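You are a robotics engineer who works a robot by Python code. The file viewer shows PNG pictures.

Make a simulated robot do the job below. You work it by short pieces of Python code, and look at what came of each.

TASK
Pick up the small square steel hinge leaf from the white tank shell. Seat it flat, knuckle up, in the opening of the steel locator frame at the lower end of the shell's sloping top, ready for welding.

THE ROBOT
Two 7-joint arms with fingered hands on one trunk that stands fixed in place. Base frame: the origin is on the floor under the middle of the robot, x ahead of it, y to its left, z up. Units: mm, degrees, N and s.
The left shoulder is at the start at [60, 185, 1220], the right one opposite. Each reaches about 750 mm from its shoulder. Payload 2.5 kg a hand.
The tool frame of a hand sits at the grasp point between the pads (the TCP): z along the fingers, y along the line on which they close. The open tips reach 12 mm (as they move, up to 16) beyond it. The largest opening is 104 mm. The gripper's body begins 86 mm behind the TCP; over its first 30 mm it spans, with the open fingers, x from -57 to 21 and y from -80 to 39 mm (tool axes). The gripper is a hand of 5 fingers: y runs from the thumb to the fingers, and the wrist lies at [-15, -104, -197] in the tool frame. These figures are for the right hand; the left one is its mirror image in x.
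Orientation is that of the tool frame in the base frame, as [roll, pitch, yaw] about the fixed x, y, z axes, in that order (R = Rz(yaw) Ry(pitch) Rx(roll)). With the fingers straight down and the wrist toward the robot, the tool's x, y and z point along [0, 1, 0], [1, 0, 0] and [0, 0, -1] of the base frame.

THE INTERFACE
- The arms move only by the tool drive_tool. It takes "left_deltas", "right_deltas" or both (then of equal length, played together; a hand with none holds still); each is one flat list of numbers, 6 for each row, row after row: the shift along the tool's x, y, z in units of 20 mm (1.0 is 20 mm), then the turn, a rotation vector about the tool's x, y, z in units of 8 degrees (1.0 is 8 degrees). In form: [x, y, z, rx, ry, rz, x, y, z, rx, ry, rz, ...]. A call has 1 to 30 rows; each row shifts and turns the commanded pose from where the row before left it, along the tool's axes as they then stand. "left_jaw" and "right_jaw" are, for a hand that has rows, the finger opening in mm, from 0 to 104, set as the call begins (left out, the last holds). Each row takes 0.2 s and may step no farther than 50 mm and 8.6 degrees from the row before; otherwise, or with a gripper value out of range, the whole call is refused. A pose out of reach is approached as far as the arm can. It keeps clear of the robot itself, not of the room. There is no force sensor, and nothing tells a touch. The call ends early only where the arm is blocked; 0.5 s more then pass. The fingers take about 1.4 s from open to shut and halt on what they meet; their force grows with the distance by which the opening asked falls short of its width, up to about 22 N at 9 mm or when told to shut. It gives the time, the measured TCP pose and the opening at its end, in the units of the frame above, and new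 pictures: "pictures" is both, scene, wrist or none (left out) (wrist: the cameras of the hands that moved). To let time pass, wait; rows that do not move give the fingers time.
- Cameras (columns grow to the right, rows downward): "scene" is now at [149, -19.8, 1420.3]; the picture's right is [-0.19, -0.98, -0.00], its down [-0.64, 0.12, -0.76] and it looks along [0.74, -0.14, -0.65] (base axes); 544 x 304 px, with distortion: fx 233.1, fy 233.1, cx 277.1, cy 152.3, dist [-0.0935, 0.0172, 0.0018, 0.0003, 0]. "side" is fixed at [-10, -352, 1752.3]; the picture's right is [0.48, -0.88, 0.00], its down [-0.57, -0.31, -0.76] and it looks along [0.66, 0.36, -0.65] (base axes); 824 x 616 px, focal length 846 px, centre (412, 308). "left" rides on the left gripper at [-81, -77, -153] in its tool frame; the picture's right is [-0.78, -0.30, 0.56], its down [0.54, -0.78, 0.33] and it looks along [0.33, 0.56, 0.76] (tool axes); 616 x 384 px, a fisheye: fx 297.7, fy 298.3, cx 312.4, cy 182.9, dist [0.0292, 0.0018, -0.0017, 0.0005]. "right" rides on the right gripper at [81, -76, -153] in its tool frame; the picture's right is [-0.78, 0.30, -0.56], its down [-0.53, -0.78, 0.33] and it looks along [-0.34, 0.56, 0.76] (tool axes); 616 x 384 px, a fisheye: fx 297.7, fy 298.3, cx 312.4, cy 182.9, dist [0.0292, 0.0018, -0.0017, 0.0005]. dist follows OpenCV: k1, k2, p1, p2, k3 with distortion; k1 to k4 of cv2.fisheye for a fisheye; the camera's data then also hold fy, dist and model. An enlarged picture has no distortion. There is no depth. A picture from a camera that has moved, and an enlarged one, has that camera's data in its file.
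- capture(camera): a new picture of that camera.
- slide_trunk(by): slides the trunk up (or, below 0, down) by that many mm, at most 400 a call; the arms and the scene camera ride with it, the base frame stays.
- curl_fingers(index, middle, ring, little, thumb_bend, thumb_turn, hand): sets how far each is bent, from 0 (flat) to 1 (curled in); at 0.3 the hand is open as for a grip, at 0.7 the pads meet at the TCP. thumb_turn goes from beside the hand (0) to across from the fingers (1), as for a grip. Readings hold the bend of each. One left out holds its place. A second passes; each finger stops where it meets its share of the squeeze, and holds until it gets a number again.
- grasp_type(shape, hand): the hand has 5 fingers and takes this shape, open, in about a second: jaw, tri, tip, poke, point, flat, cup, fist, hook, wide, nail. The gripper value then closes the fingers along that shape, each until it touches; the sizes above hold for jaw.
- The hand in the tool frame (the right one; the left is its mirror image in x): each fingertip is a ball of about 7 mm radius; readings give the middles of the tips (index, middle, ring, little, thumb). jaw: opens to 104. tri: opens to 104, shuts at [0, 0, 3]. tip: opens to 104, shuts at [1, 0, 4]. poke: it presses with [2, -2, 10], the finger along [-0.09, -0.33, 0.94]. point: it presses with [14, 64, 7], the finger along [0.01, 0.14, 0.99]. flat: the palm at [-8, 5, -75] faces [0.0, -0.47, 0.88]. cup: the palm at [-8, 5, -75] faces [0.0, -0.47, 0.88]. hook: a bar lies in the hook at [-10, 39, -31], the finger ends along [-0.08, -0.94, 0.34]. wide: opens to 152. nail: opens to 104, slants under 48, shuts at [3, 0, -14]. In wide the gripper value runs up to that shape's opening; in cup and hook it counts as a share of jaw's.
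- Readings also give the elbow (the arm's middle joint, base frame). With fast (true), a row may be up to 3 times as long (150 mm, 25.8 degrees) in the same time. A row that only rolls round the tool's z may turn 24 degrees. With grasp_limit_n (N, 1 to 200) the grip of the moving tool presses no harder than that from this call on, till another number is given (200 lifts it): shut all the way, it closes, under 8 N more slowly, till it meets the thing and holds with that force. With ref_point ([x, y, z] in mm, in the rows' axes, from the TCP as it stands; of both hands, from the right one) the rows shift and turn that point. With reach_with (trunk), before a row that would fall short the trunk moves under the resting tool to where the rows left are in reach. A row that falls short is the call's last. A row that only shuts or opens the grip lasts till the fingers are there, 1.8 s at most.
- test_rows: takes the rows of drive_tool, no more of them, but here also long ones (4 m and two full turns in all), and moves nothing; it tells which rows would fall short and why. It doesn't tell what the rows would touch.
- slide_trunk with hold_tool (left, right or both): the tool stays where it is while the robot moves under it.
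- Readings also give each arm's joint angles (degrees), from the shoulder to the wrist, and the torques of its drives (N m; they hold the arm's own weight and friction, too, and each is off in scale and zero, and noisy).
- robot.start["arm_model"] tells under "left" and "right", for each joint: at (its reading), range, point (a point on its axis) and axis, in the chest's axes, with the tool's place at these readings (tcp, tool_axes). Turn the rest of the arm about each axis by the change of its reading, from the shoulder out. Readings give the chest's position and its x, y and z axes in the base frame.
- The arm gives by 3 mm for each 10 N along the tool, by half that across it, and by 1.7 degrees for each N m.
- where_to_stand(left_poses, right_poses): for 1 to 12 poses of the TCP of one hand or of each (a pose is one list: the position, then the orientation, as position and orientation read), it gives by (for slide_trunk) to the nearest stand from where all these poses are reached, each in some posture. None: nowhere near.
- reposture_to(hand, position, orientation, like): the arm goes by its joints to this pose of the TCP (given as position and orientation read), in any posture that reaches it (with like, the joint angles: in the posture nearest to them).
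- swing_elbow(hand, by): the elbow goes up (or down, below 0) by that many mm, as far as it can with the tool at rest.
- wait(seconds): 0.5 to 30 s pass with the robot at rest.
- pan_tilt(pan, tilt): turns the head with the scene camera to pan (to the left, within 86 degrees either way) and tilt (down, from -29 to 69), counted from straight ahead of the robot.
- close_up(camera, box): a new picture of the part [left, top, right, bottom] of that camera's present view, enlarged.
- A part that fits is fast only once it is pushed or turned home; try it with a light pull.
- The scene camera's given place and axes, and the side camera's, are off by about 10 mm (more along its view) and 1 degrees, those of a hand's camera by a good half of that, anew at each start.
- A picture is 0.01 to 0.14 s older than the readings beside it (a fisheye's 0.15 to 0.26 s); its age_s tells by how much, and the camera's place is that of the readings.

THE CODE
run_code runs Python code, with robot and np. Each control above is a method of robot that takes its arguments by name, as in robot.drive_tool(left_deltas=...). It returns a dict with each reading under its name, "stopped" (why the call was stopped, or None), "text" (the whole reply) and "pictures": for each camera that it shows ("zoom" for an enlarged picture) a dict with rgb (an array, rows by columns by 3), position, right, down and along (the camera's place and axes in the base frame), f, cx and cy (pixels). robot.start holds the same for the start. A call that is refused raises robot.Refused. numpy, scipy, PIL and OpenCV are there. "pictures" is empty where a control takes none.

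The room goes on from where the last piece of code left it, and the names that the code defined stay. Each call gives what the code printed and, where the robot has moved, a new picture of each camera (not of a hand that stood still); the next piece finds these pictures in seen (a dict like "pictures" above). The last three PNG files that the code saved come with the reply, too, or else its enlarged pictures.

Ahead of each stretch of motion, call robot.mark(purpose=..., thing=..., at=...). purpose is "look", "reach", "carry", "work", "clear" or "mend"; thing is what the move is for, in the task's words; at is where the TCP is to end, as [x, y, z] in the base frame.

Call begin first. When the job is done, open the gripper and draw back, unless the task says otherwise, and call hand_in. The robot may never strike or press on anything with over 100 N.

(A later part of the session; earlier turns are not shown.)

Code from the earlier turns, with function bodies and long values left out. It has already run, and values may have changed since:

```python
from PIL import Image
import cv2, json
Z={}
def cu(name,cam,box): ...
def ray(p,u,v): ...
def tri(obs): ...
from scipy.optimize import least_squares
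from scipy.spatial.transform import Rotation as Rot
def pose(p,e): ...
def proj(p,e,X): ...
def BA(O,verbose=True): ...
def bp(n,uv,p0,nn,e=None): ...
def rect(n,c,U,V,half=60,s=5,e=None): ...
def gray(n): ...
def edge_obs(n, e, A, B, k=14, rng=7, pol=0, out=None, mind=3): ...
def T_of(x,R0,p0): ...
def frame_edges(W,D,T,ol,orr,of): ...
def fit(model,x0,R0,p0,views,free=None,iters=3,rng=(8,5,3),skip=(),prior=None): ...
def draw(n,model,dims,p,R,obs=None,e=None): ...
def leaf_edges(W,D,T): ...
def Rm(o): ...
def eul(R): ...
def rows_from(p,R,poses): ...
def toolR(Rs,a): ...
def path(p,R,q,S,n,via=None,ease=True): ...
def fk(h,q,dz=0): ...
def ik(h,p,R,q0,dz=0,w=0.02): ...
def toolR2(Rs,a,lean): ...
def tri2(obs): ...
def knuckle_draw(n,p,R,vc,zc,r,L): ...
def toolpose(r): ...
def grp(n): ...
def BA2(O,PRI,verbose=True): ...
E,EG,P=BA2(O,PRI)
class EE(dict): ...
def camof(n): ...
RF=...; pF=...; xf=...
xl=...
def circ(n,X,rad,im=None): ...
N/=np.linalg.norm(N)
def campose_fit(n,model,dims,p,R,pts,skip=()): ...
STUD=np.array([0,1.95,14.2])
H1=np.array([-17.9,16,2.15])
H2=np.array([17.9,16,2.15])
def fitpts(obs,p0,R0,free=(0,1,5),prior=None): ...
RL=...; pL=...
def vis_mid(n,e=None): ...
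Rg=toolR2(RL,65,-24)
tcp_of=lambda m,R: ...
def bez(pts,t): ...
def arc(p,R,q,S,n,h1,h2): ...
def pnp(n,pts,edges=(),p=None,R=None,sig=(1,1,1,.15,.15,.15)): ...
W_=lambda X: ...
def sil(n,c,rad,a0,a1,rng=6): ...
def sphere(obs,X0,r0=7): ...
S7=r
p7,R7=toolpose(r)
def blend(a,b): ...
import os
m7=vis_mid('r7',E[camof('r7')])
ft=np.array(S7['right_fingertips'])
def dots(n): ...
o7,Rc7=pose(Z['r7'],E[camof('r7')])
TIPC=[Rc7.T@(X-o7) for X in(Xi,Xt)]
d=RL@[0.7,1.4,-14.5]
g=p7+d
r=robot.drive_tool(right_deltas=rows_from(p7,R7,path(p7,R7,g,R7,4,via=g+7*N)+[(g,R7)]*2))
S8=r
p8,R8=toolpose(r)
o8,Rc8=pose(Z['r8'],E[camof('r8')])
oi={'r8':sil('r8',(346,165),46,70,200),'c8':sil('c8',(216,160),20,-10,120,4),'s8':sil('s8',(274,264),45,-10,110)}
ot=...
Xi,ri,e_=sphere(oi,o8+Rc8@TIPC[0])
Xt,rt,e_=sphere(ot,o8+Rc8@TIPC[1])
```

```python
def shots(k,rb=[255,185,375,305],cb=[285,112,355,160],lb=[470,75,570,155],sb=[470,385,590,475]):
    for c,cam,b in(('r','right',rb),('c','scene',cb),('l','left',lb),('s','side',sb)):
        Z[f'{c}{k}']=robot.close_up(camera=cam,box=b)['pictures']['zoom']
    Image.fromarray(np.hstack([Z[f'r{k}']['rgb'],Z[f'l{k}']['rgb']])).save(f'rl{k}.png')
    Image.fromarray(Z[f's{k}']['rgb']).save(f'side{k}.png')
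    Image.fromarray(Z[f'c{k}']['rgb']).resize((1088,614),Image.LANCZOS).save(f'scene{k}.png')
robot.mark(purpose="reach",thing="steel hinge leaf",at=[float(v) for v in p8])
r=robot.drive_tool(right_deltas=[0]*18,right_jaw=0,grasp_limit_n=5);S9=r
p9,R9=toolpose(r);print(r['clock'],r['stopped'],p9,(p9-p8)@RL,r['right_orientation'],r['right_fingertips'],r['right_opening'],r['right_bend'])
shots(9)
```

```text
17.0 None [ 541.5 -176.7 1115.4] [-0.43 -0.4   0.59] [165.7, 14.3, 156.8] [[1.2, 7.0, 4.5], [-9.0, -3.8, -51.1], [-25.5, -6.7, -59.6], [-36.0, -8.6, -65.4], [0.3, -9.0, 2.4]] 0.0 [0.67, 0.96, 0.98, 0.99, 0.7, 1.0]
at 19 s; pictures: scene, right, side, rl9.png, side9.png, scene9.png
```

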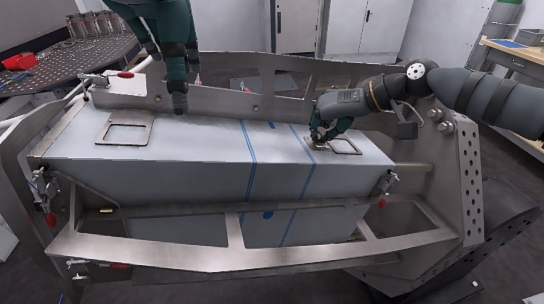

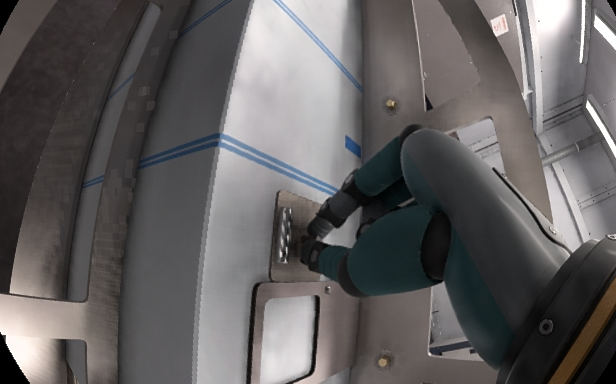

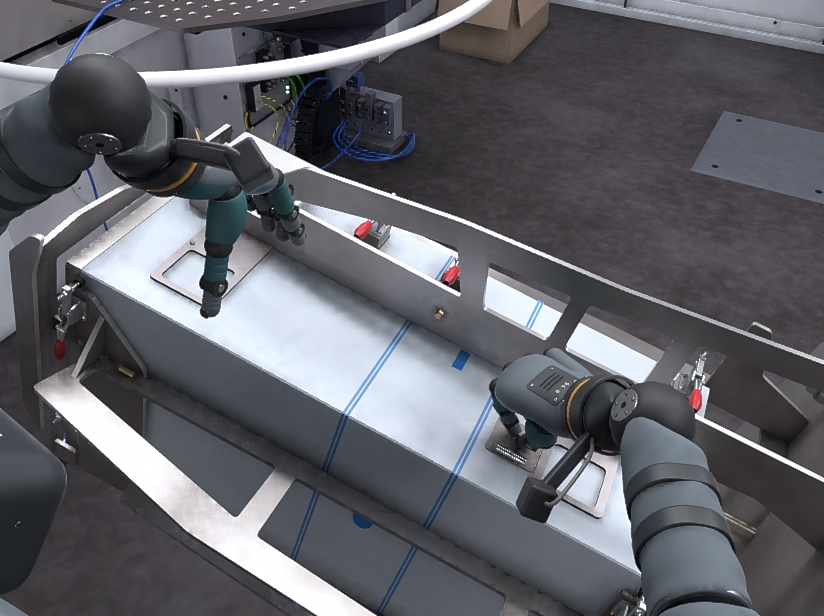

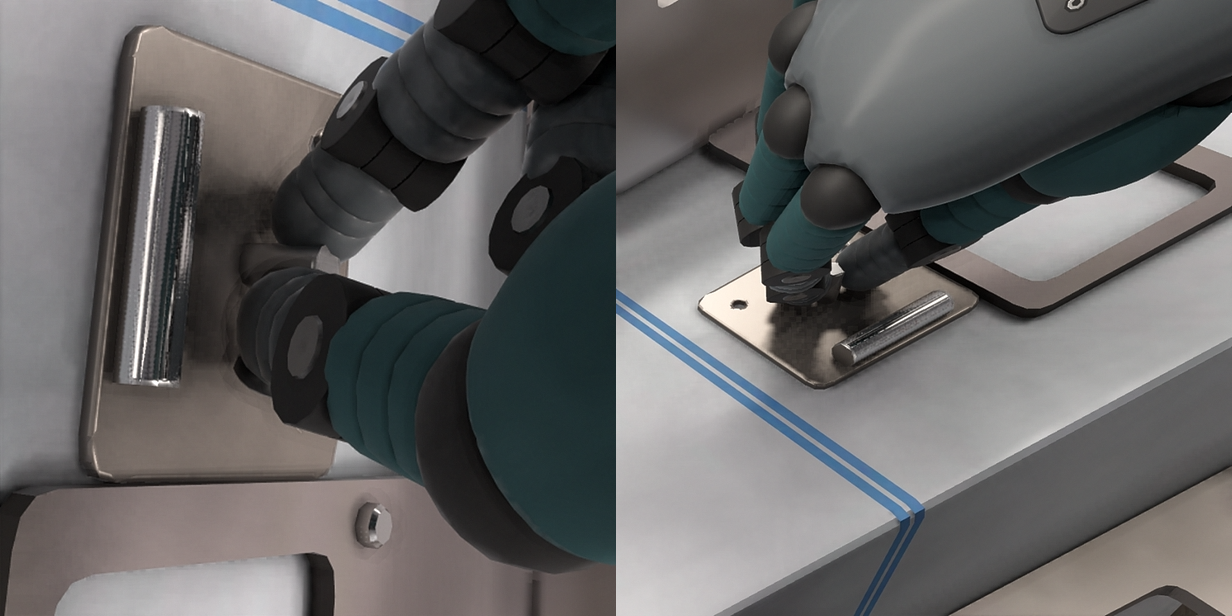

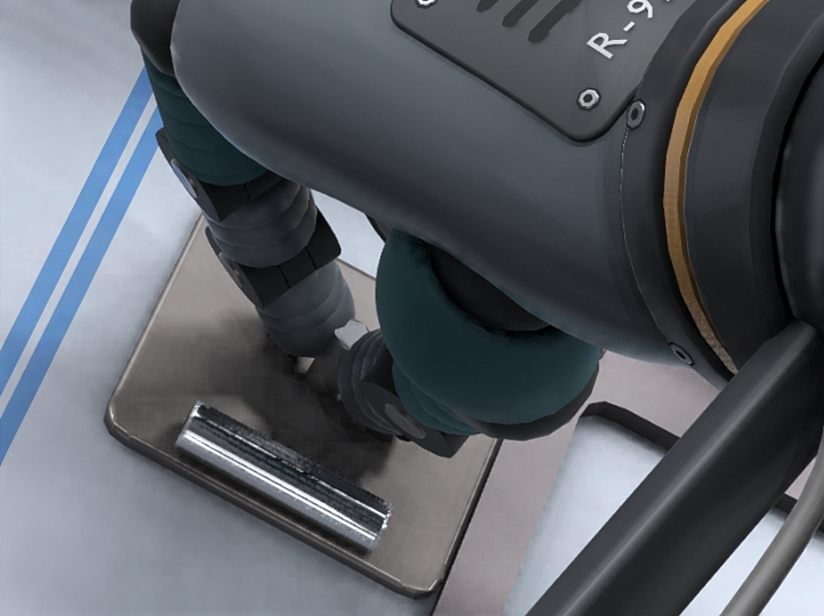

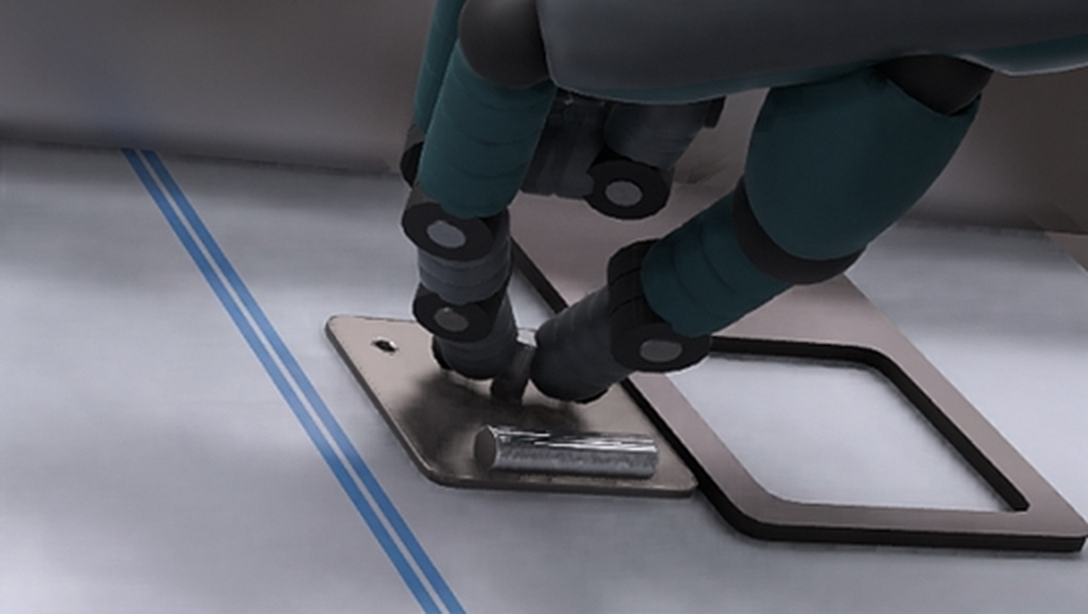

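```python
d=RL@[-0.8,0,15]
g=p9+d
robot.mark(purpose="carry",thing="steel hinge leaf",at=[float(v) for v in p9+RF@[64.7,-4.2,0]])
r=robot.drive_tool(right_deltas=rows_from(p9,R9,[(p9,R9)]+path(p9,R9,g,R9,4)+[(g,R9)]*2),right_jaw=0,grasp_limit_n=8);S10=r
p10,R10=toolpose(r);print(r['clock'],r['stopped'],p10,(p10-p9)@RL,r['right_orientation'],r['right_fingertips'],r['right_opening'],r['right_bend'])
shots(10)
```

```text
20.9 None [ 543.  -179.3 1128.9] [-1.16  0.63 13.77] [165.7, 14.3, 156.8] [[1.3, 8.3, 4.9], [-8.8, -3.8, -55.4], [-24.7, -6.3, -60.9], [-36.1, -7.3, -68.0], [-1.2, -7.5, 2.7]] 0.4 [0.67, 0.98, 1.0, 1.0, 0.7, 1.0]
at 21 s; pictures: scene, right, side, rl10.png, side10.png, scene10.png
```

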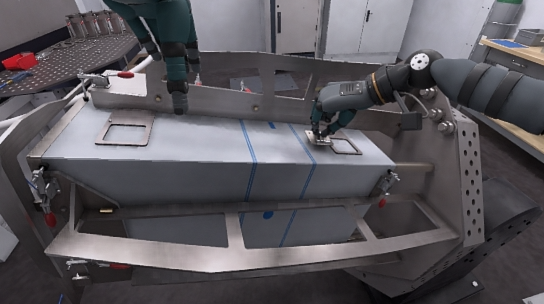

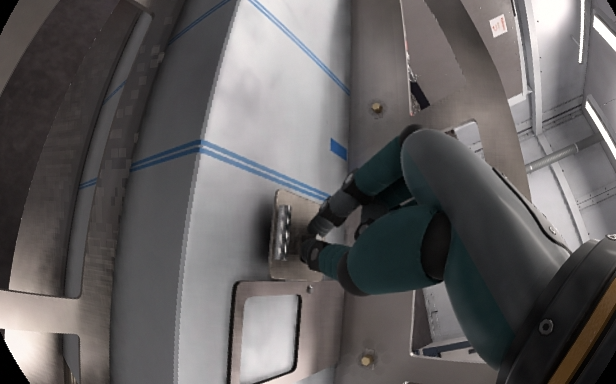

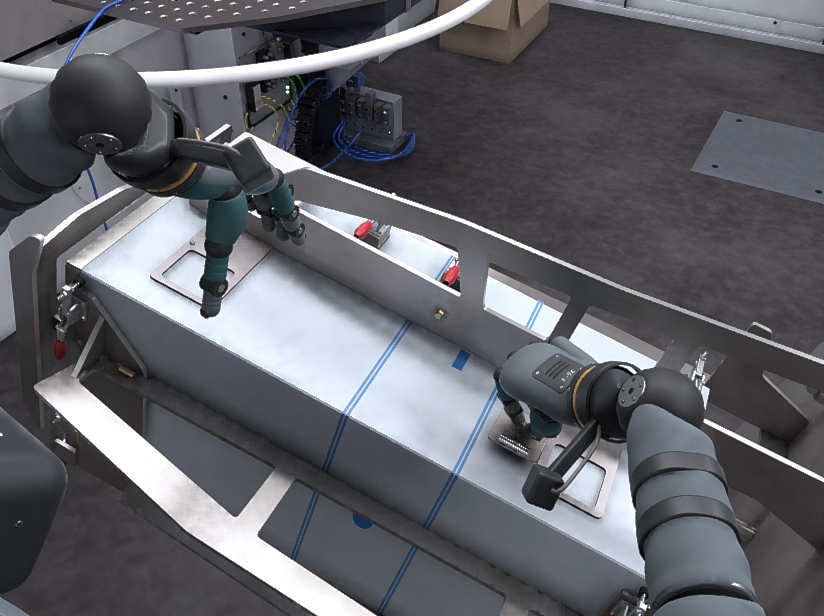

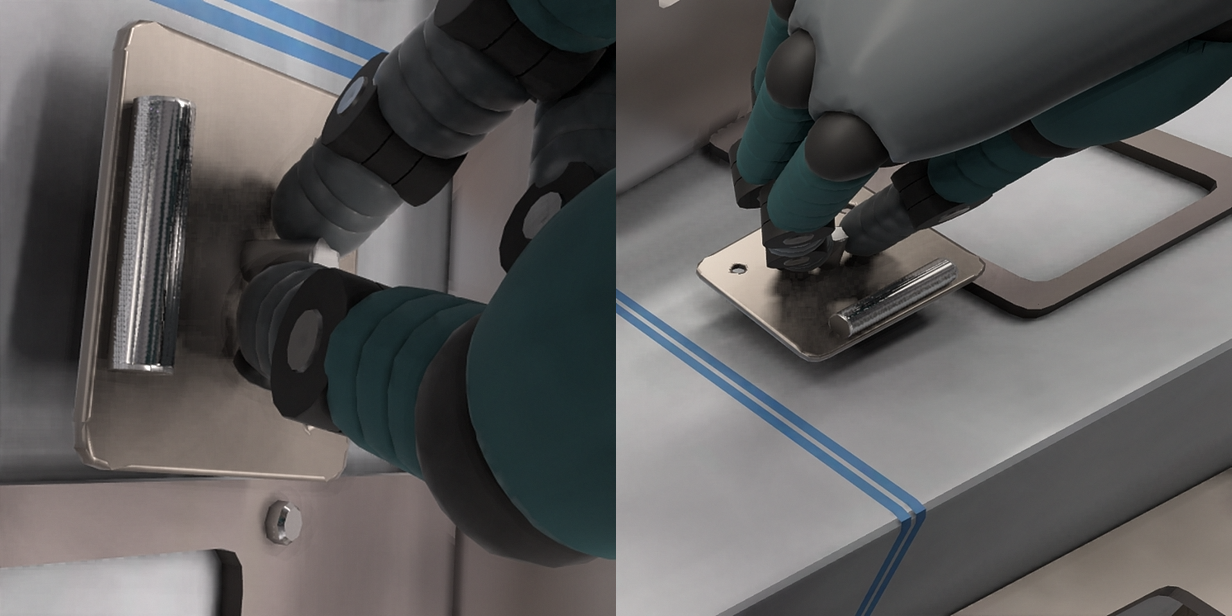

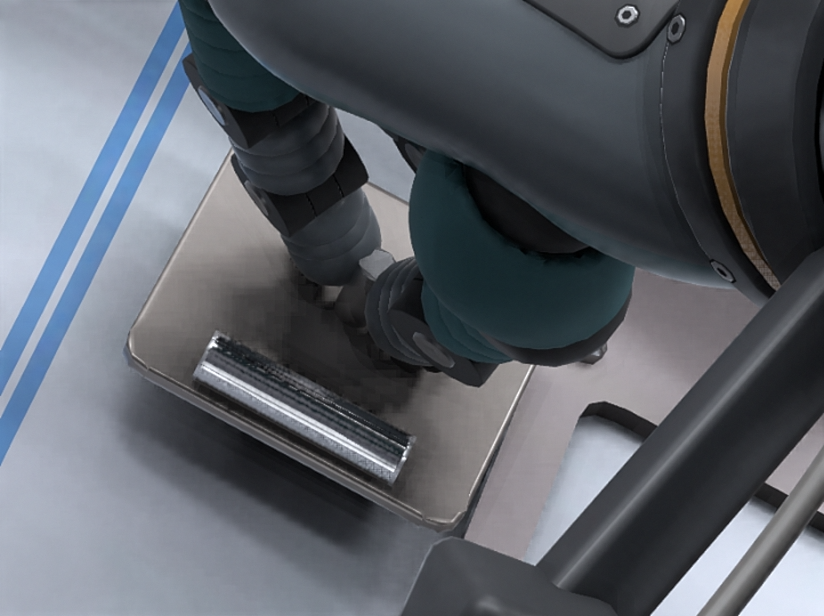

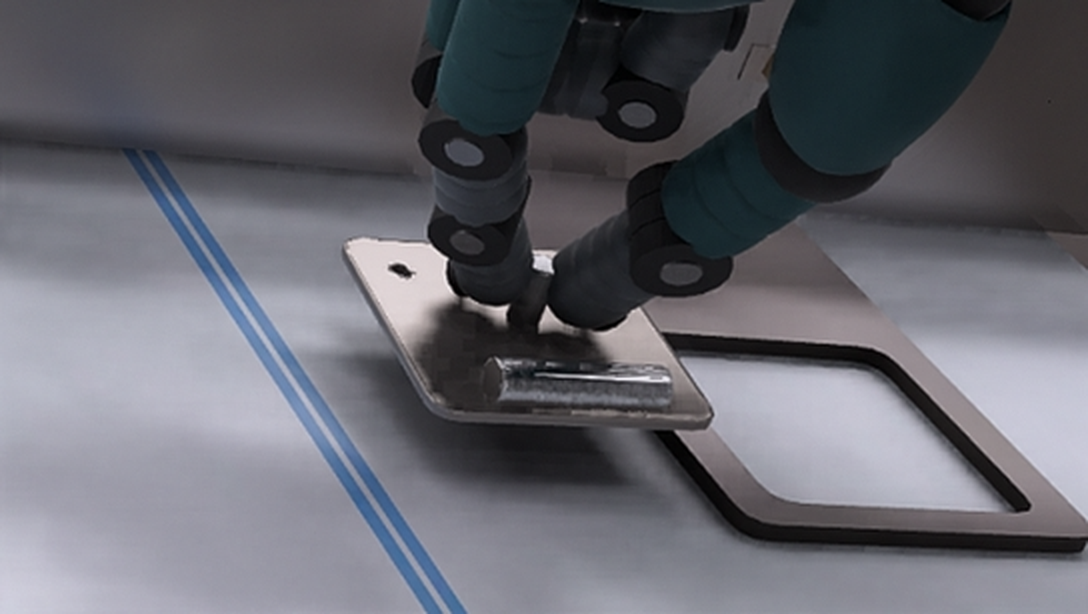

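```python
EG[grp('l10')]=EG[grp('l8')] if grp('l10')==grp('l8') else EG.get(grp('l10'),E['l'])
print(grp('l10'),grp('l8'),grp('c10'),grp('c8'))
def camfit_frame(n,edges,pts=(),sig=(1,1,1,.1,.1,.1),tr={},rngs=(6,4,3)):
    e0=E[n[0]];e=e0.copy();M=frame_edges(*xf[6:])
    if pts:
        e=least_squares(lambda e_:np.r_[np.concatenate([proj(Z[n],e_,X)[0]-uv for X,uv in pts]),(e_-e0)/sig],e).x
    for rng in rngs:
        obs=[]
        for k in edges:
            A,B,out,pol=M[k];A=np.array(A,float);B=np.array(B,float);t0,t1=tr.get(k,(0,1));A,B=A+t0*(B-A),A+t1*(B-A)
            for t,q,nr in edge_obs(n,e,pF+RF@A,pF+RF@B,rng=rng,pol=pol,out=RF@np.array(out,float)):obs.append((pF+RF@(A*(1-t)+B*t),q,nr))
        def res(e_):
            r=[(e_-e0)/sig,.5*((proj(Z[n],e_,np.array([o[0] for o in obs]))-np.array([o[1] for o in obs]))*np.array([o[2] for o in obs])).sum(1)]
            r+=[proj(Z[n],e_,X)[0]-uv for X,uv in pts]
            return np.concatenate(r)
        s=least_squares(res,e,loss='soft_l1',f_scale=.5);e=s.x
    print(n,'de',e-e0,'rms',np.sqrt(np.mean(s.fun[6:]**2)).round(2),len(obs));EG[grp(n)]=e
camfit_frame('c10',['far_t','far_b','right_t','right_b','near_t','of_t','of_b','or_t'],tr={'or_t':(0,.5)})
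camfit_frame('l10',['right_t','right_b','near_t','of_t','of_b'])
pa,Ra=fitpts([('s10',STUD,(378,263)),('c10',STUD,(271,129)),('c10',H1,(201,135)),('l10',H1,(122,268)),('l10',STUD,(220,233))],pL+14*N,RL,free=(0,1,2))
def leaf_edges2(W,D,T):
    a,b=W/2,D/2;m=6
    return {'near':([-a+m,-b,0.3],[a-m,-b,0.3],[0,-1,0],0),'left':([-a,-b+m,0.5],[-a,8,0.5],[-1,0,0],0),'right':([a,-b+m,T-.5],[a,-3,T-.5],[1,0,0],0),'far':([-a+m,b,T-.5],[-12,b,T-.5],[0,1,0],0)}
def rr_outline(W,D,r=5,k=6):
    out=[]
    for cx,cy,a0 in((W/2-r,D/2-r,0),(-W/2+r,D/2-r,90),(-W/2+r,-D/2+r,180),(W/2-r,-D/2+r,270)):
        for a in np.radians(np.linspace(a0,a0+90,k)):out.append((cx+r*np.cos(a),cy+r*np.sin(a)))
    return np.array(out)
def drawleaf(n,p,R,im=None,col=(0,255,0)):
    im=Z[n]['rgb'].copy() if im is None else im;o=rr_outline(*xl[6:8])
    for z in(0.3,2.3):
        q=proj(Z[n],E[camof(n)],p+np.c_[o,np.full(len(o),z)]@R.T);cv2.polylines(im,[(q*16).astype(np.int32)],True,col,1,cv2.LINE_AA,4)
    for X in(STUD,H1,H2):
        q=proj(Z[n],E[camof(n)],p+R@X)[0];cv2.circle(im,tuple((q*16).astype(int)),24,(255,0,0),-1,cv2.LINE_AA,4)
    return im
# corner marks: get their place in the leaf's frame from the resting pictures
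def inleaf(n,uv,z=2.3):return (bp(n,uv,pL+RL@[0,0,z],RL[:,2])-pL)@RL
print(inleaf('s8',(112,415)),inleaf('s8',(201,402)),inleaf('s8',(393,503)))
KN=[tri2(dict(s8=a,l8=b,r8=c,c8=d))[0] for a,b,c,d in[((190,422),(227,353),(178,106),(243,224))]];print([(k-pL)@RL for k in KN])
Image.fromarray(np.hstack([drawleaf(n,pa,Ra) for n in['l10','s10']])).save('f1.png')
Image.fromarray(drawleaf('c10',pa,Ra)).resize((1088,614)).save('f2.png')
```

```text
l[363.4, -32.9, 1459.9] l[363.5, -32.8, 1459.8] c[150.2, -19.3, 1421.0] c[150.1, -19.4, 1421.1]
c10 de [-0.05  0.02 -0.04  0.01 -0.    0.01] rms 0.39 99
l10 de [-0.2   0.05  0.36 -0.01 -0.03 -0.  ] rms 0.43 55
fit [-1.89  1.76 -0.51  0.    0.    0.  ] res [ 1.5 -2.3 -0.6  1.9 -3.3  1.2  1.   3.2  2.6 -1. ]
[-25.83 -24.1    2.3 ] [-14.98 -13.76   2.3 ] [ 16.11 -13.57   2.3 ]
[array([-15.92, -21.52,   5.93])]
at 21 s; pictures: f1.png, f2.png
```

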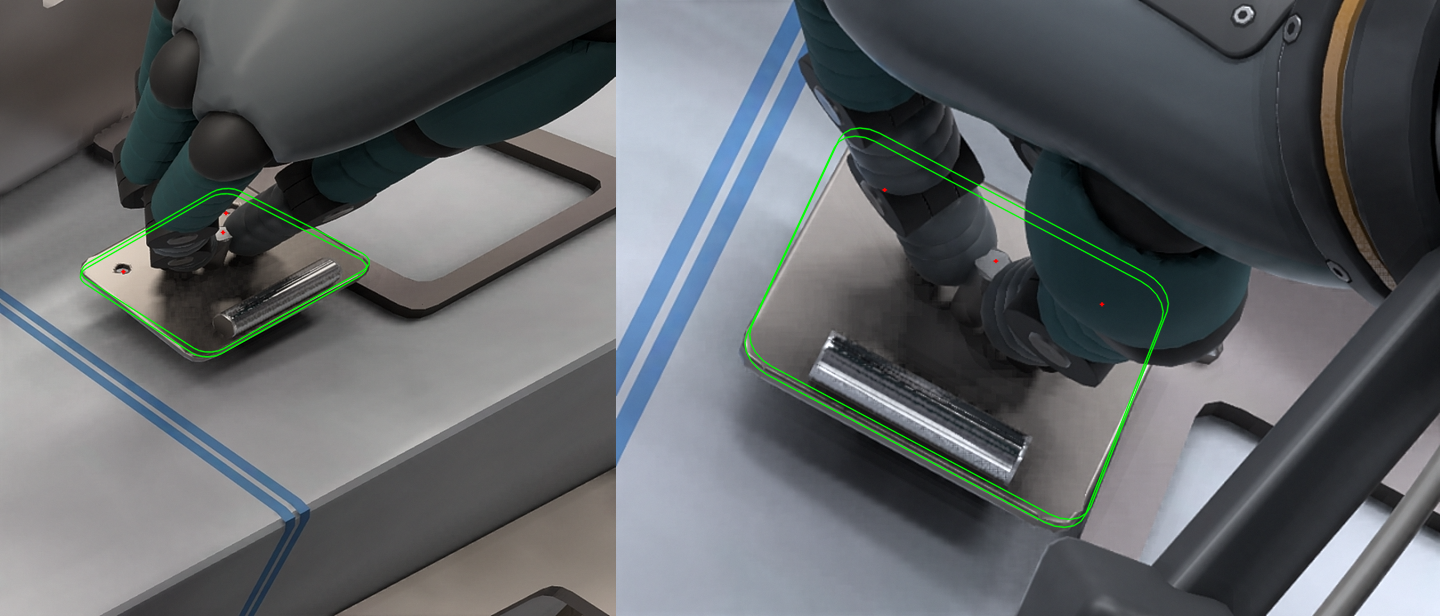

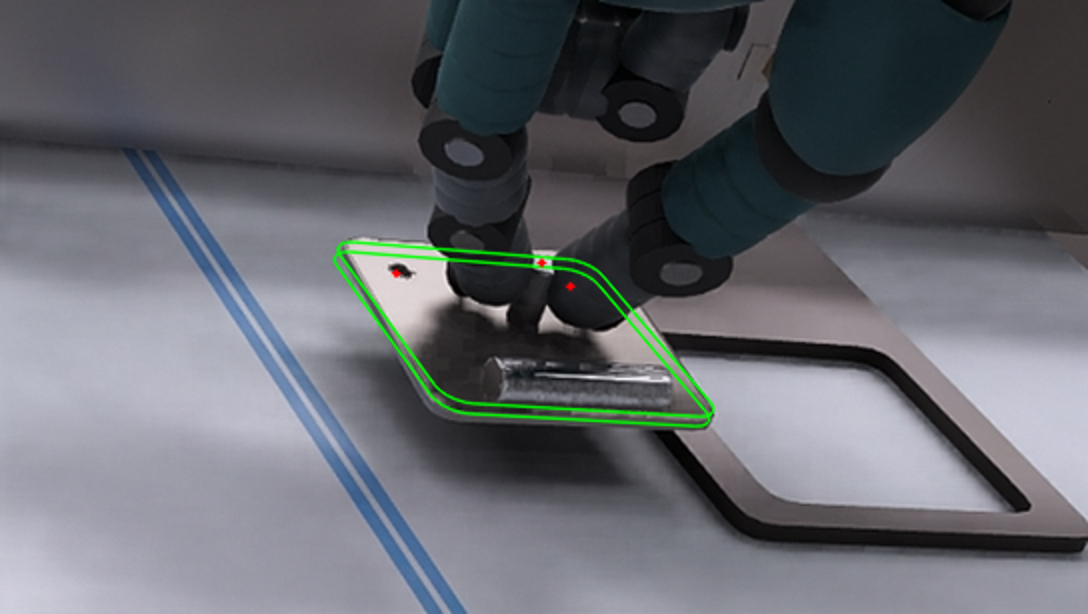

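```python
camfit_frame('r10',['far_t','left_t'],pts=[(P['bolt'],(291,524))],sig=(1.5,1.5,1.5,.05,.05,.05),tr={'far_t':(0,.2),'left_t':(.45,1)},rngs=(6,4))
pairs=[('s',(201,402),(218,332),7.2),('s',(179,439),(194,373),2.8),('s',(393,503),(414,437),7.2),('s',(375,546),(394,483),2.8),('s',(112,415),(133,343),2.3),('s',(353,330),(378,263),14.2),
('l',(227,353),(224,324),4.5),('l',(121,304),(122,268),2.15),('l',(359,298),(368,266),2),('l',(81,306),(81,269),2),('l',(204,386),(196,361),.5),
('c',(243,224),(246,189.5),4.5),('c',(191.5,172.5),(201,135),2.15),('c',(162,162),(172,124),2),('c',(348,243),(356,209),1.5),
('r',(137,33),(130,27),2.3),('r',(149,107),(135,97),2.8),('r',(209,111),(195,102),7.2),('r',(125,381),(111,367),2.8),('r',(186,384),(173,371),7.2),('r',(103,474),(92,463),2.3)]
MK=[(c,inleaf(c+'8',a,z)) for c,a,b,z in pairs]
pa,Ra=fitpts([(c+'10',X,b) for (c,X),(_,a,b,z) in zip(MK,pairs)],pL+14*N,RL,free=range(6))
print((pa-pF)@RF,eul(RF.T@Ra))
Image.fromarray(np.hstack([drawleaf(n,pa,Ra) for n in['r10','l10','s10']])).save('f1.png')
Image.fromarray(drawleaf('c10',pa,Ra)).resize((1088,614)).save('f2.png')
```

```text
r10 de [-0.53 -0.99  0.31  0.01 -0.   -0.  ] rms 0.61 14
fit [-1.49  1.9  -0.43  2.88 -2.98 -3.63] res [-1.3 -0.2  0.3 -4.3 -4.4 -0.9 -3.2 -3.8 -6.2  0.7 -1.6 -1.3  0.6  0.1  1.5 -0.2  1.8  1.   1.5  0.   2.  -2.8 -0.9  0.3 -0.9  0.6 -1.4  0.6  0.1  0.4 -4.7
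  0.1  2.5  3.   2.8  2.8  0.9  3.5  1.   3.9 -3.4  0.2]
[-66.24   6.49  12.49] [ 3.3  -2.91 -3.35]
at 21 s; pictures: f2.png
```

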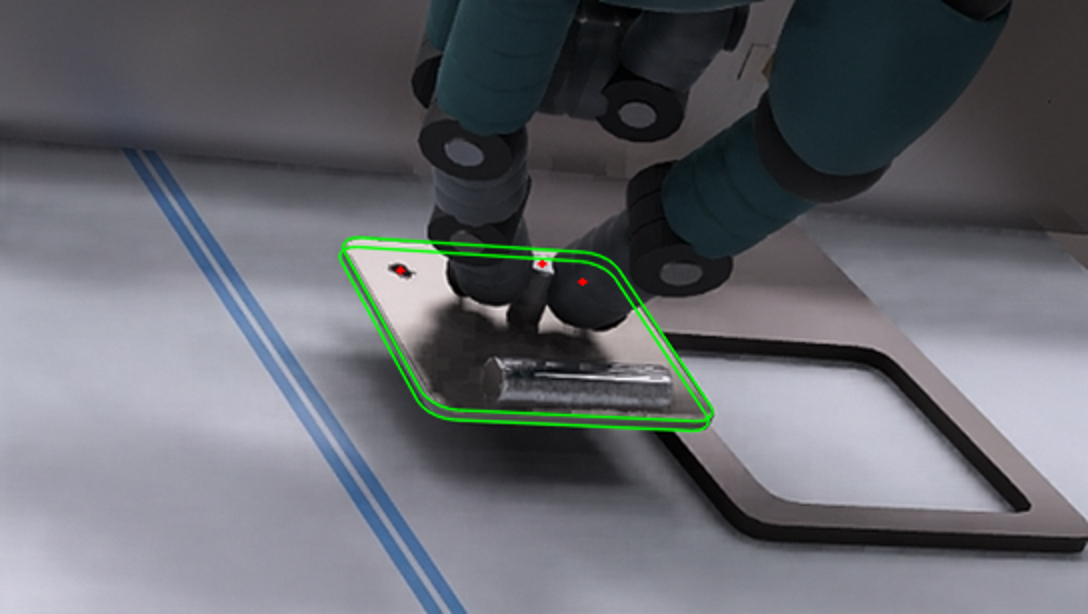

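```python
for sub in('slc','sl','sc','lc','r'):
    print(sub,end=' ')
    pb,Rb=fitpts([(c+'10',X,b) for (c,X),(_,a,b,z) in zip(MK,pairs) if c in sub],pL+14*N,RL,free=range(6));print('   ',(pb-pF)@RF,eul(RF.T@Rb))
def up(n,box,s):
    return cv2.resize(n[box[1]:box[3],box[0]:box[2]],None,fx=s,fy=s,interpolation=cv2.INTER_CUBIC)
Image.fromarray(np.hstack([drawleaf('r10',pa,Ra),drawleaf('s10',pa,Ra)])).save('g1.png')
Image.fromarray(np.hstack([drawleaf('r8',pL,RL),drawleaf('s8',pL,RL)])).save('g2.png')
Image.fromarray(np.hstack([up(drawleaf('l10',pa,Ra),(60,170,400,400),2.4),up(drawleaf('l8',pL,RL),(60,170,400,400),2.4)])).save('g3.png')
```

```text
slc fit [-1.03  2.55 -0.95  3.36 -3.02 -3.51] res [ 1.3  1.5  3.  -2.6 -1.8  0.5 -0.5 -2.5 -3.5  2.5  0.9 -0.3 -0.2 -0.   1.  -0.8  0.2  0.9  1.  -0.7  1.2 -3.  -1.1  1.1 -0.9  0.7 -1.4  0.7 -0.4  1.1]
    [-65.79   7.14  11.98] [ 3.78 -2.94 -3.24]
sl fit [-0.98  2.68 -1.31  2.9  -3.07 -3.59] res [ 1.3  1.6  3.1 -2.5 -1.8  0.5 -0.5 -2.4 -3.4  2.6  0.8  0.3 -0.9  0.1  0.4  0.1 -0.3  1.1  0.5  0.3  0.7 -2.9]
    [-65.73   7.28  11.62] [ 3.32 -3.   -3.31]
sc fit [-1.26  1.85 -0.37  3.   -2.29 -3.15] res [ 1.6  1.3  3.1 -2.9 -1.6  1.  -0.5 -2.  -3.4  2.   0.9 -0.   0.7  0.1 -0.2  0.1 -0.6  0.   0.7  0.9]
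    [-66.01   6.44  12.56] [ 3.38 -2.24 -2.85]
lc fit [-1.38  2.33 -0.45  3.87 -3.77 -3.41] res [-0.4  0.7  0.8 -0.7  0.6  0.2  0.7 -0.5  1.  -2.  -1.5  1.2 -1.3  0.  -1.8  0.2 -0.2 -0.2]
    [-66.14   6.91  12.48] [ 4.3  -3.68 -3.19]
r fit [-3.06  2.25 -4.98 -6.59 -0.39 -0.42] res [-2.5 -2.5  2.5  1.  -0.2  1.2  1.9  1.8 -1.5  0.8 -0.3 -2.2]
    [-67.81   6.85   7.94] [-6.27 -0.46 -0.03]
at 21 s; pictures: g1.png, g2.png, g3.png
```

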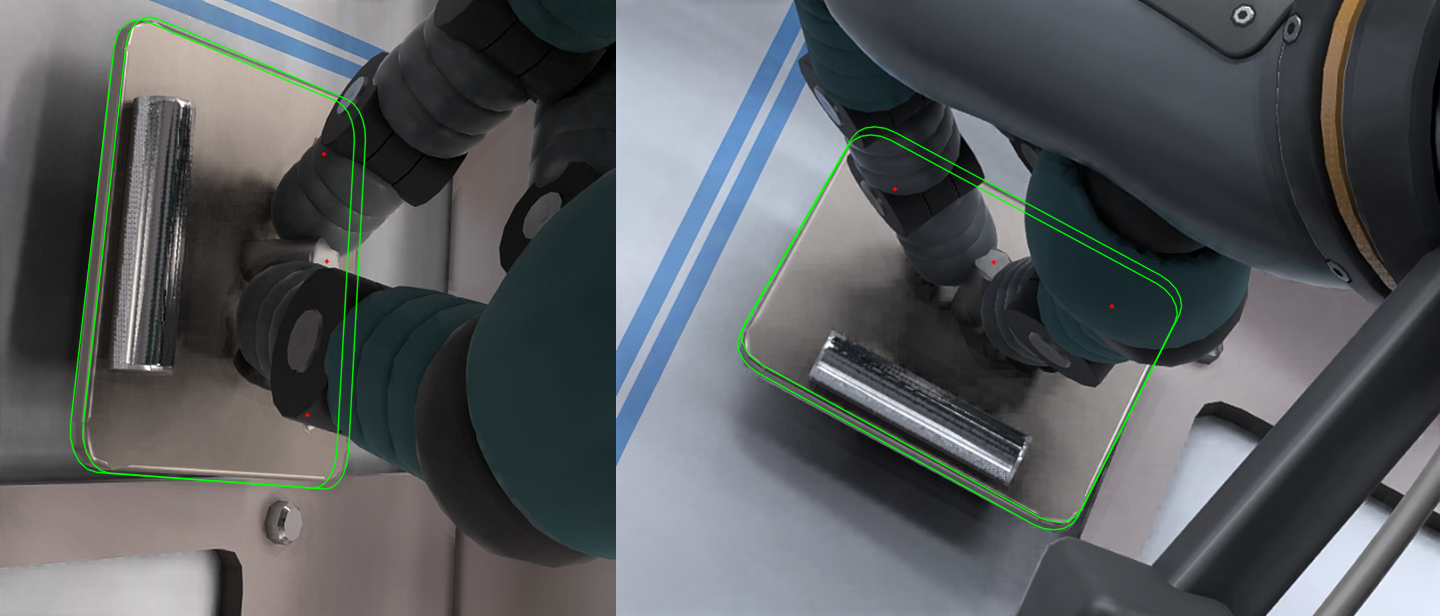

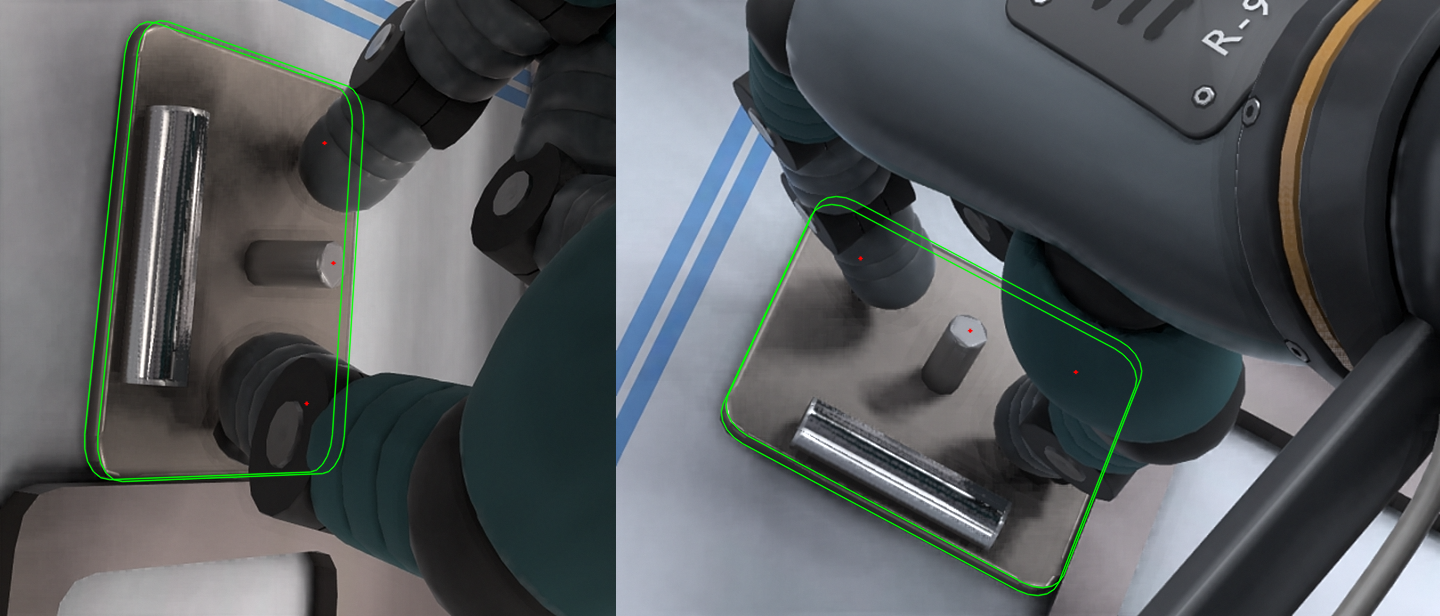

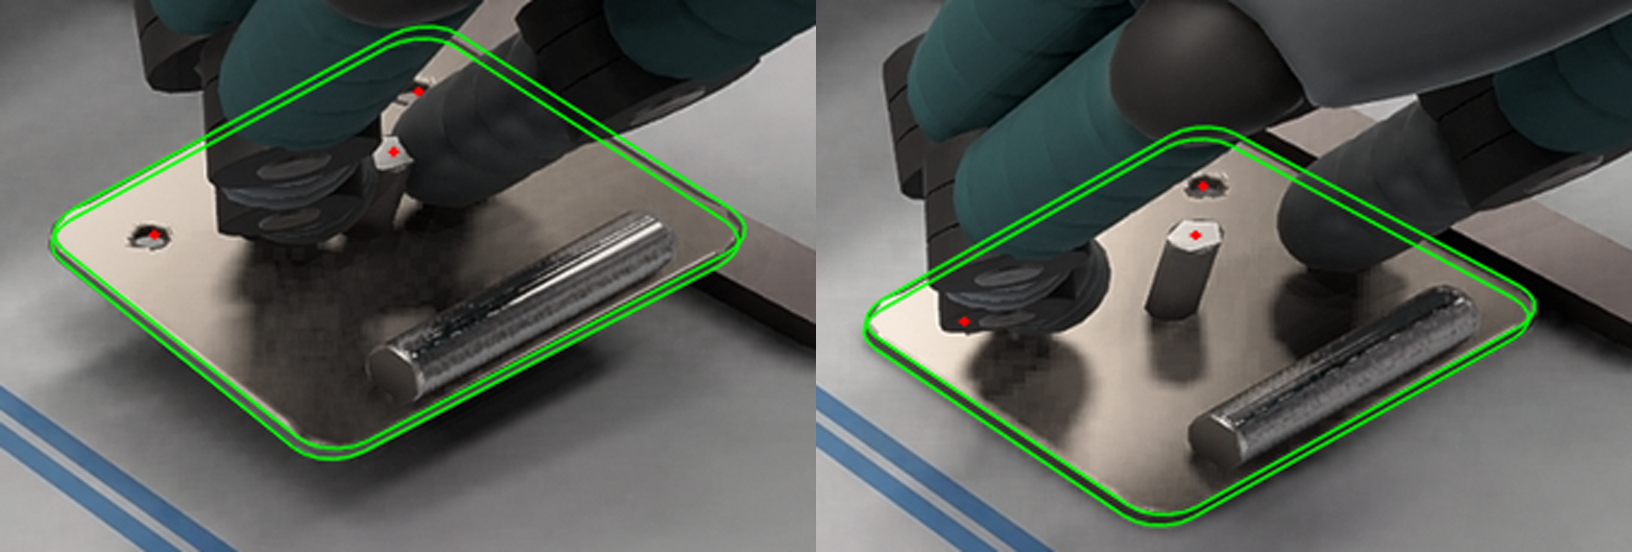

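```python
pa=pF+RF@[-66.0,6.7,12.3];Ra=RF@Rm([3.4,-2.9,-3.3])
RS=RF@Rm([0.2,0,0])     # shell plane, square to the frame
def leaf_move(pt,Rt,pa,Ra,targets):
    out=[]
    for q,S in targets:
        D=S@Ra.T;out.append((q+D@(pt-pa),D@Rt))
    return out
hv=pF+RF@[0,0,8]
tg=[]
rv=Rot.from_matrix(Ra.T@RS).as_rotvec()
n=8
for i in range(1,n+1):
    t=i/n;s=.4*t+.6*(3*t*t-2*t**3)
    tg.append((bez([pa,pa+RF@[20,-4,4],hv+RF@[-6,0,9],hv],s),Ra@Rot.from_rotvec(rv*min(1,s*1.2)).as_matrix()))
for q,S in tg:print((q-pF)@RF)
ps=leaf_move(p10,R10,pa,Ra,tg);ps+=[ps[-1]]*2
t=robot.test_rows(right_deltas=rows_from(p10,R10,ps+[(ps[-1][0]-10*N,ps[-1][1]),(ps[-1][0]+25*N,ps[-1][1])]));print(t['text'])
print(ik('right',ps[-1][0]+[-4,1,0],ps[-1][1],np.array(S10['right_joint angles'])),S10['right_joint angles'])
if 'every row is in reach' in t['text']:
    robot.mark(purpose="carry",thing="steel hinge leaf",at=[float(v) for v in ps[-1][0]-9*N])
    r=robot.drive_tool(right_deltas=rows_from(p10,R10,ps));S11=r
    p11,R11=toolpose(r);print(r['clock'],r['stopped'],p11,(p11-ps[-1][0])@RF,r['right_orientation'],eul(ps[-1][1]),r['right_fingertips'],r['right_opening'],r['right_joint angles'])
    shots(11,rb=[245,178,375,308],cb=[310,118,375,162],lb=[505,58,590,125],sb=[515,420,635,525])
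```

```text
[-61.13   5.81  13.15]
[-52.52   4.53  14.21]
[-40.8    3.13  14.98]
[-27.75   1.85  15.03]
[-15.78   0.88  14.07]
[-6.92  0.29 12.19]
[-1.93  0.05  9.88]
[-0.  0.  8.]
every row is in reach
right fingertips at the last pose, as now bent (base frame): [[547.0, -239.0, 1128.0], [537.0, -265.0, 1183.0], [549.0, -275.0, 1191.0], [557.0, -281.0, 1199.0], [543.0, -256.0, 1125.0]]
(array([-63.63, 125.05,  55.74,  67.69, 158.92, -58.7 , -85.61]), np.float64(0.007847880881425283), np.float64(2.3702883890980857)) [-61.0, 125.9, 62.0, 82.9, 141.8, -45.7, -64.3]
23.0 None [ 543.6 -240.9 1105.2] [-1.16  1.06 -1.37] [163.9, 10.8, 160.0] [163.8   10.98 160.19] [[1.3, 8.3, 4.9], [-8.8, -3.8, -55.4], [-24.7, -6.3, -60.9], [-36.1, -7.3, -68.0], [-1.2, -7.5, 2.7]] 0.4 [-67.0, 123.7, 62.4, 68.7, 153.5, -58.9, -82.3]
at 23 s; pictures: scene, right, side, rl11.png, side11.png, scene11.png
```

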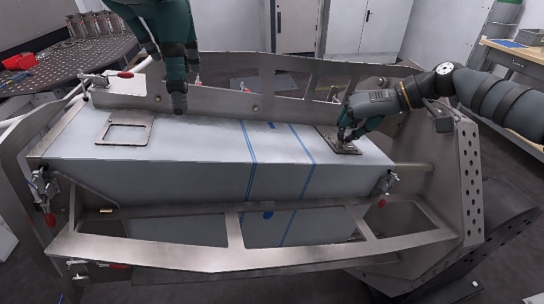

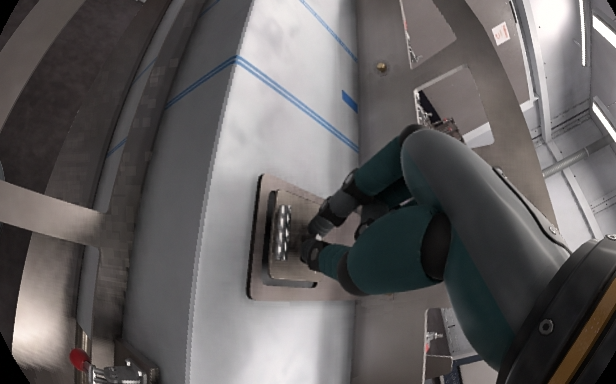

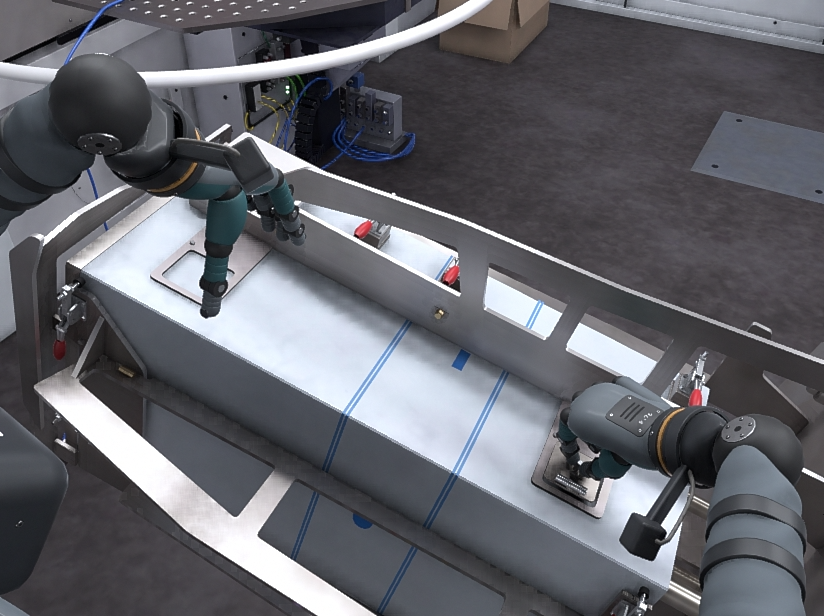

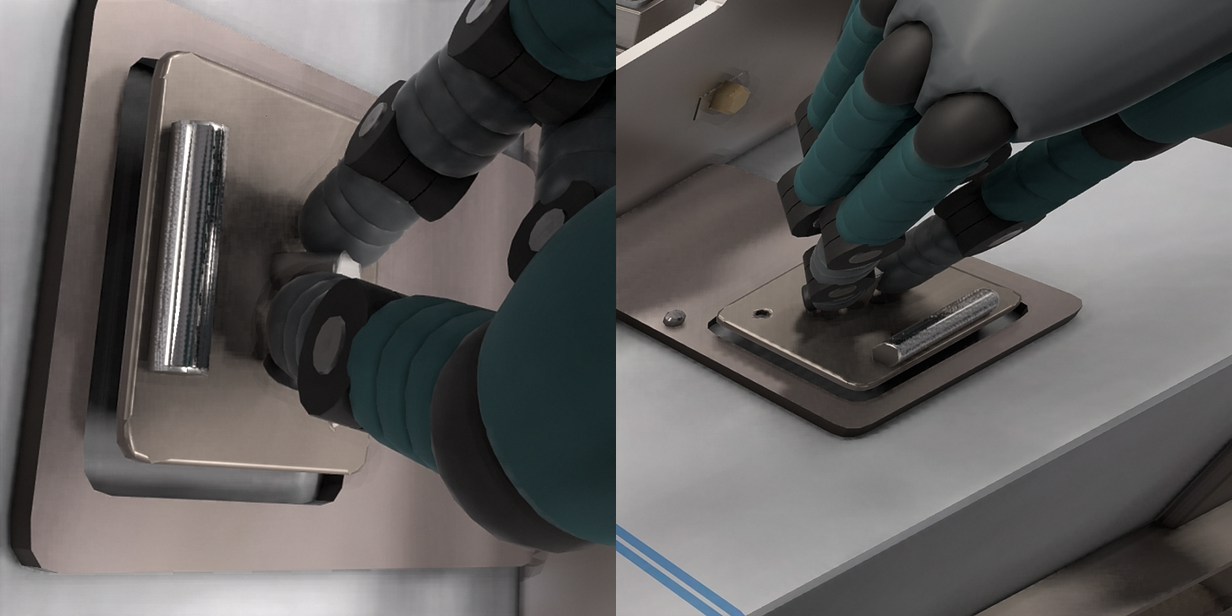

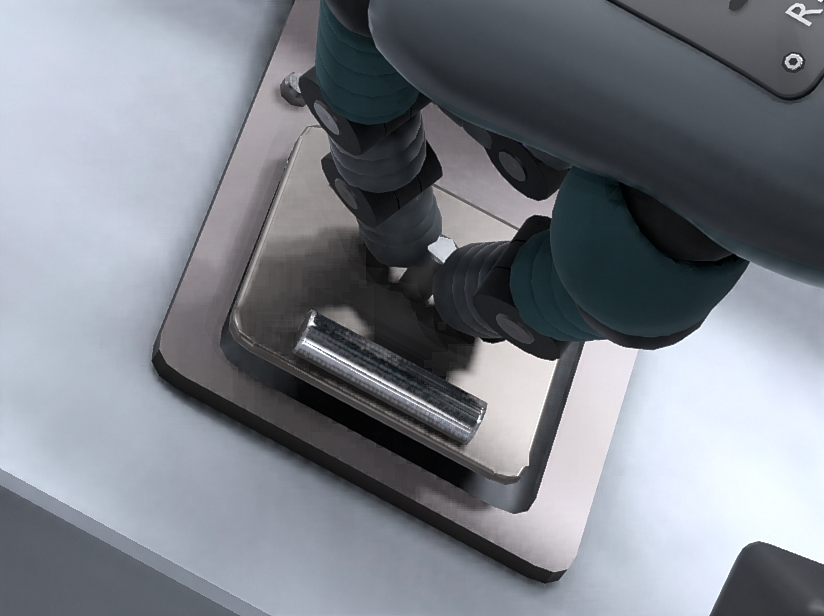

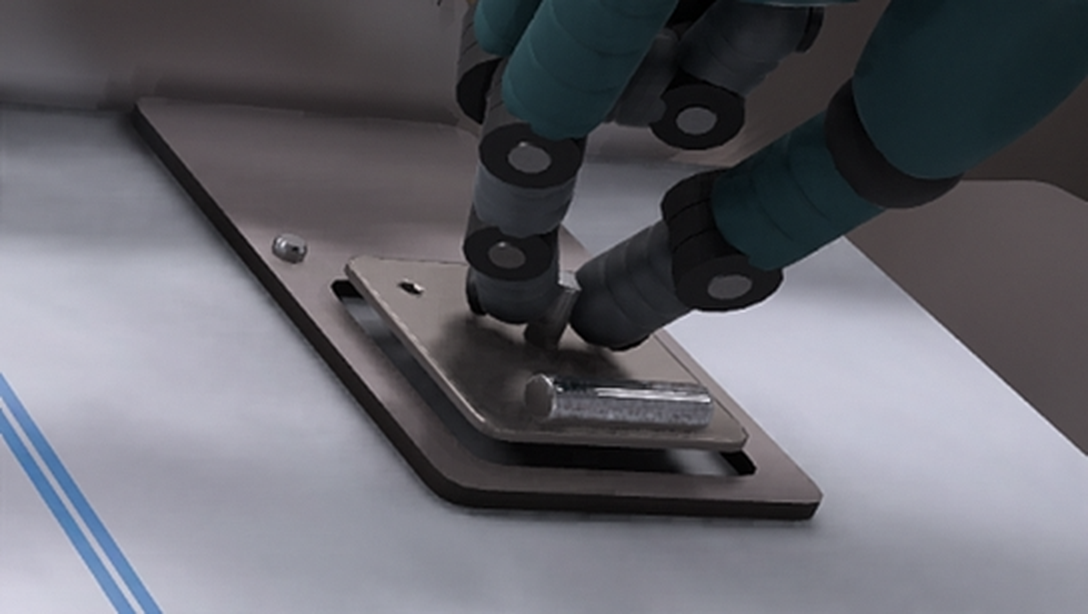

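```python
camfit_frame('c11',['near_t','of_t','of_b','ol_b'],pts=[(P['bolt'],(146,121))])
camfit_frame('l11',['near_t','of_t','of_b','ol_b'],pts=[(P['bolt'],(58,315))])
EG[grp('s11')]=E['s'];camfit_frame('s11',['near_t','of_t','of_b','ol_b','or_t'],tr={'or_t':(0,.3)},sig=(.5,.5,.5,.02,.02,.02))
camfit_frame('r11',['near_t','of_t','of_b','or_t','right_t','right_b','ol_b'],tr={'or_t':(0,.5),'right_t':(0,.8),'right_b':(0,.8),'ol_b':(.25,.6)},sig=(2,2,2,.1,.1,.1),rngs=(14,6,3))
pb,Rb=fitpts([('s11',STUD,(443,247)),('c11',H1,(205.5,143.5)),('l11',H1,(146,313)),('r11',STUD,(347,264)),('c11',STUD,(283,139.5)),('l11',MK[6][1],(269,354)),('c11',MK[11][1],(269.5,198))],pF+RF@[0,0,8],RS,free=(0,1,2,5))
print((pb-pF)@RF,eul(RF.T@Rb))
def leaf_edges3(W,D,T):
    a,b=W/2,D/2;m=6
    return {'near':([-a+m,-b,0.3],[a-m,-b,0.3],[0,-1,0],0),'left':([-a,-b+m,0.5],[-a,b-m,0.5],[-1,0,0],0),'right':([a,-b+m,T-.5],[a,-3,T-.5],[1,0,0],0),'far':([-a+m,b,T-.5],[-8,b,T-.5],[0,1,0],0)}
def both(n,p,R):return drawleaf(n,p,R,draw(n,frame_edges,xf[6:],pF,RF),col=(255,255,0))
Image.fromarray(np.hstack([both('r11',pb,Rb),both('s11',pb,Rb)])).save('h1.png')
Image.fromarray(up(both('l11',pb,Rb),(20,200,490,460),2.4)).save('h2.png')
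Image.fromarray(up(both('c11',pb,Rb),(120,100,430,280),3.6)).save('h3.png')
```

```text
c11 de [-0.01 -0.11 -0.02  0.01 -0.    0.02] rms 0.17 56
l11 de [ 0.02 -0.01  0.53 -0.01 -0.01 -0.01] rms 0.19 53
s11 de [-0.06 -0.16 -0.08  0.   -0.   -0.  ] rms 0.26 67
r11 de [ 0.47 -0.4  -0.26  0.01  0.03  0.04] rms 0.69 62
fit [-1.77 -0.04 -0.87  0.    0.    0.65] res [ 2.5  1.6 -1.   1.  -0.6  0.3  0.9 -2.   0.6  0.  -0.6 -0.8 -0.3  1.3]
[-1.77 -0.04  7.13] [ 0.2  -0.    0.65]
at 23 s; pictures: h1.png, h2.png, h3.png
```

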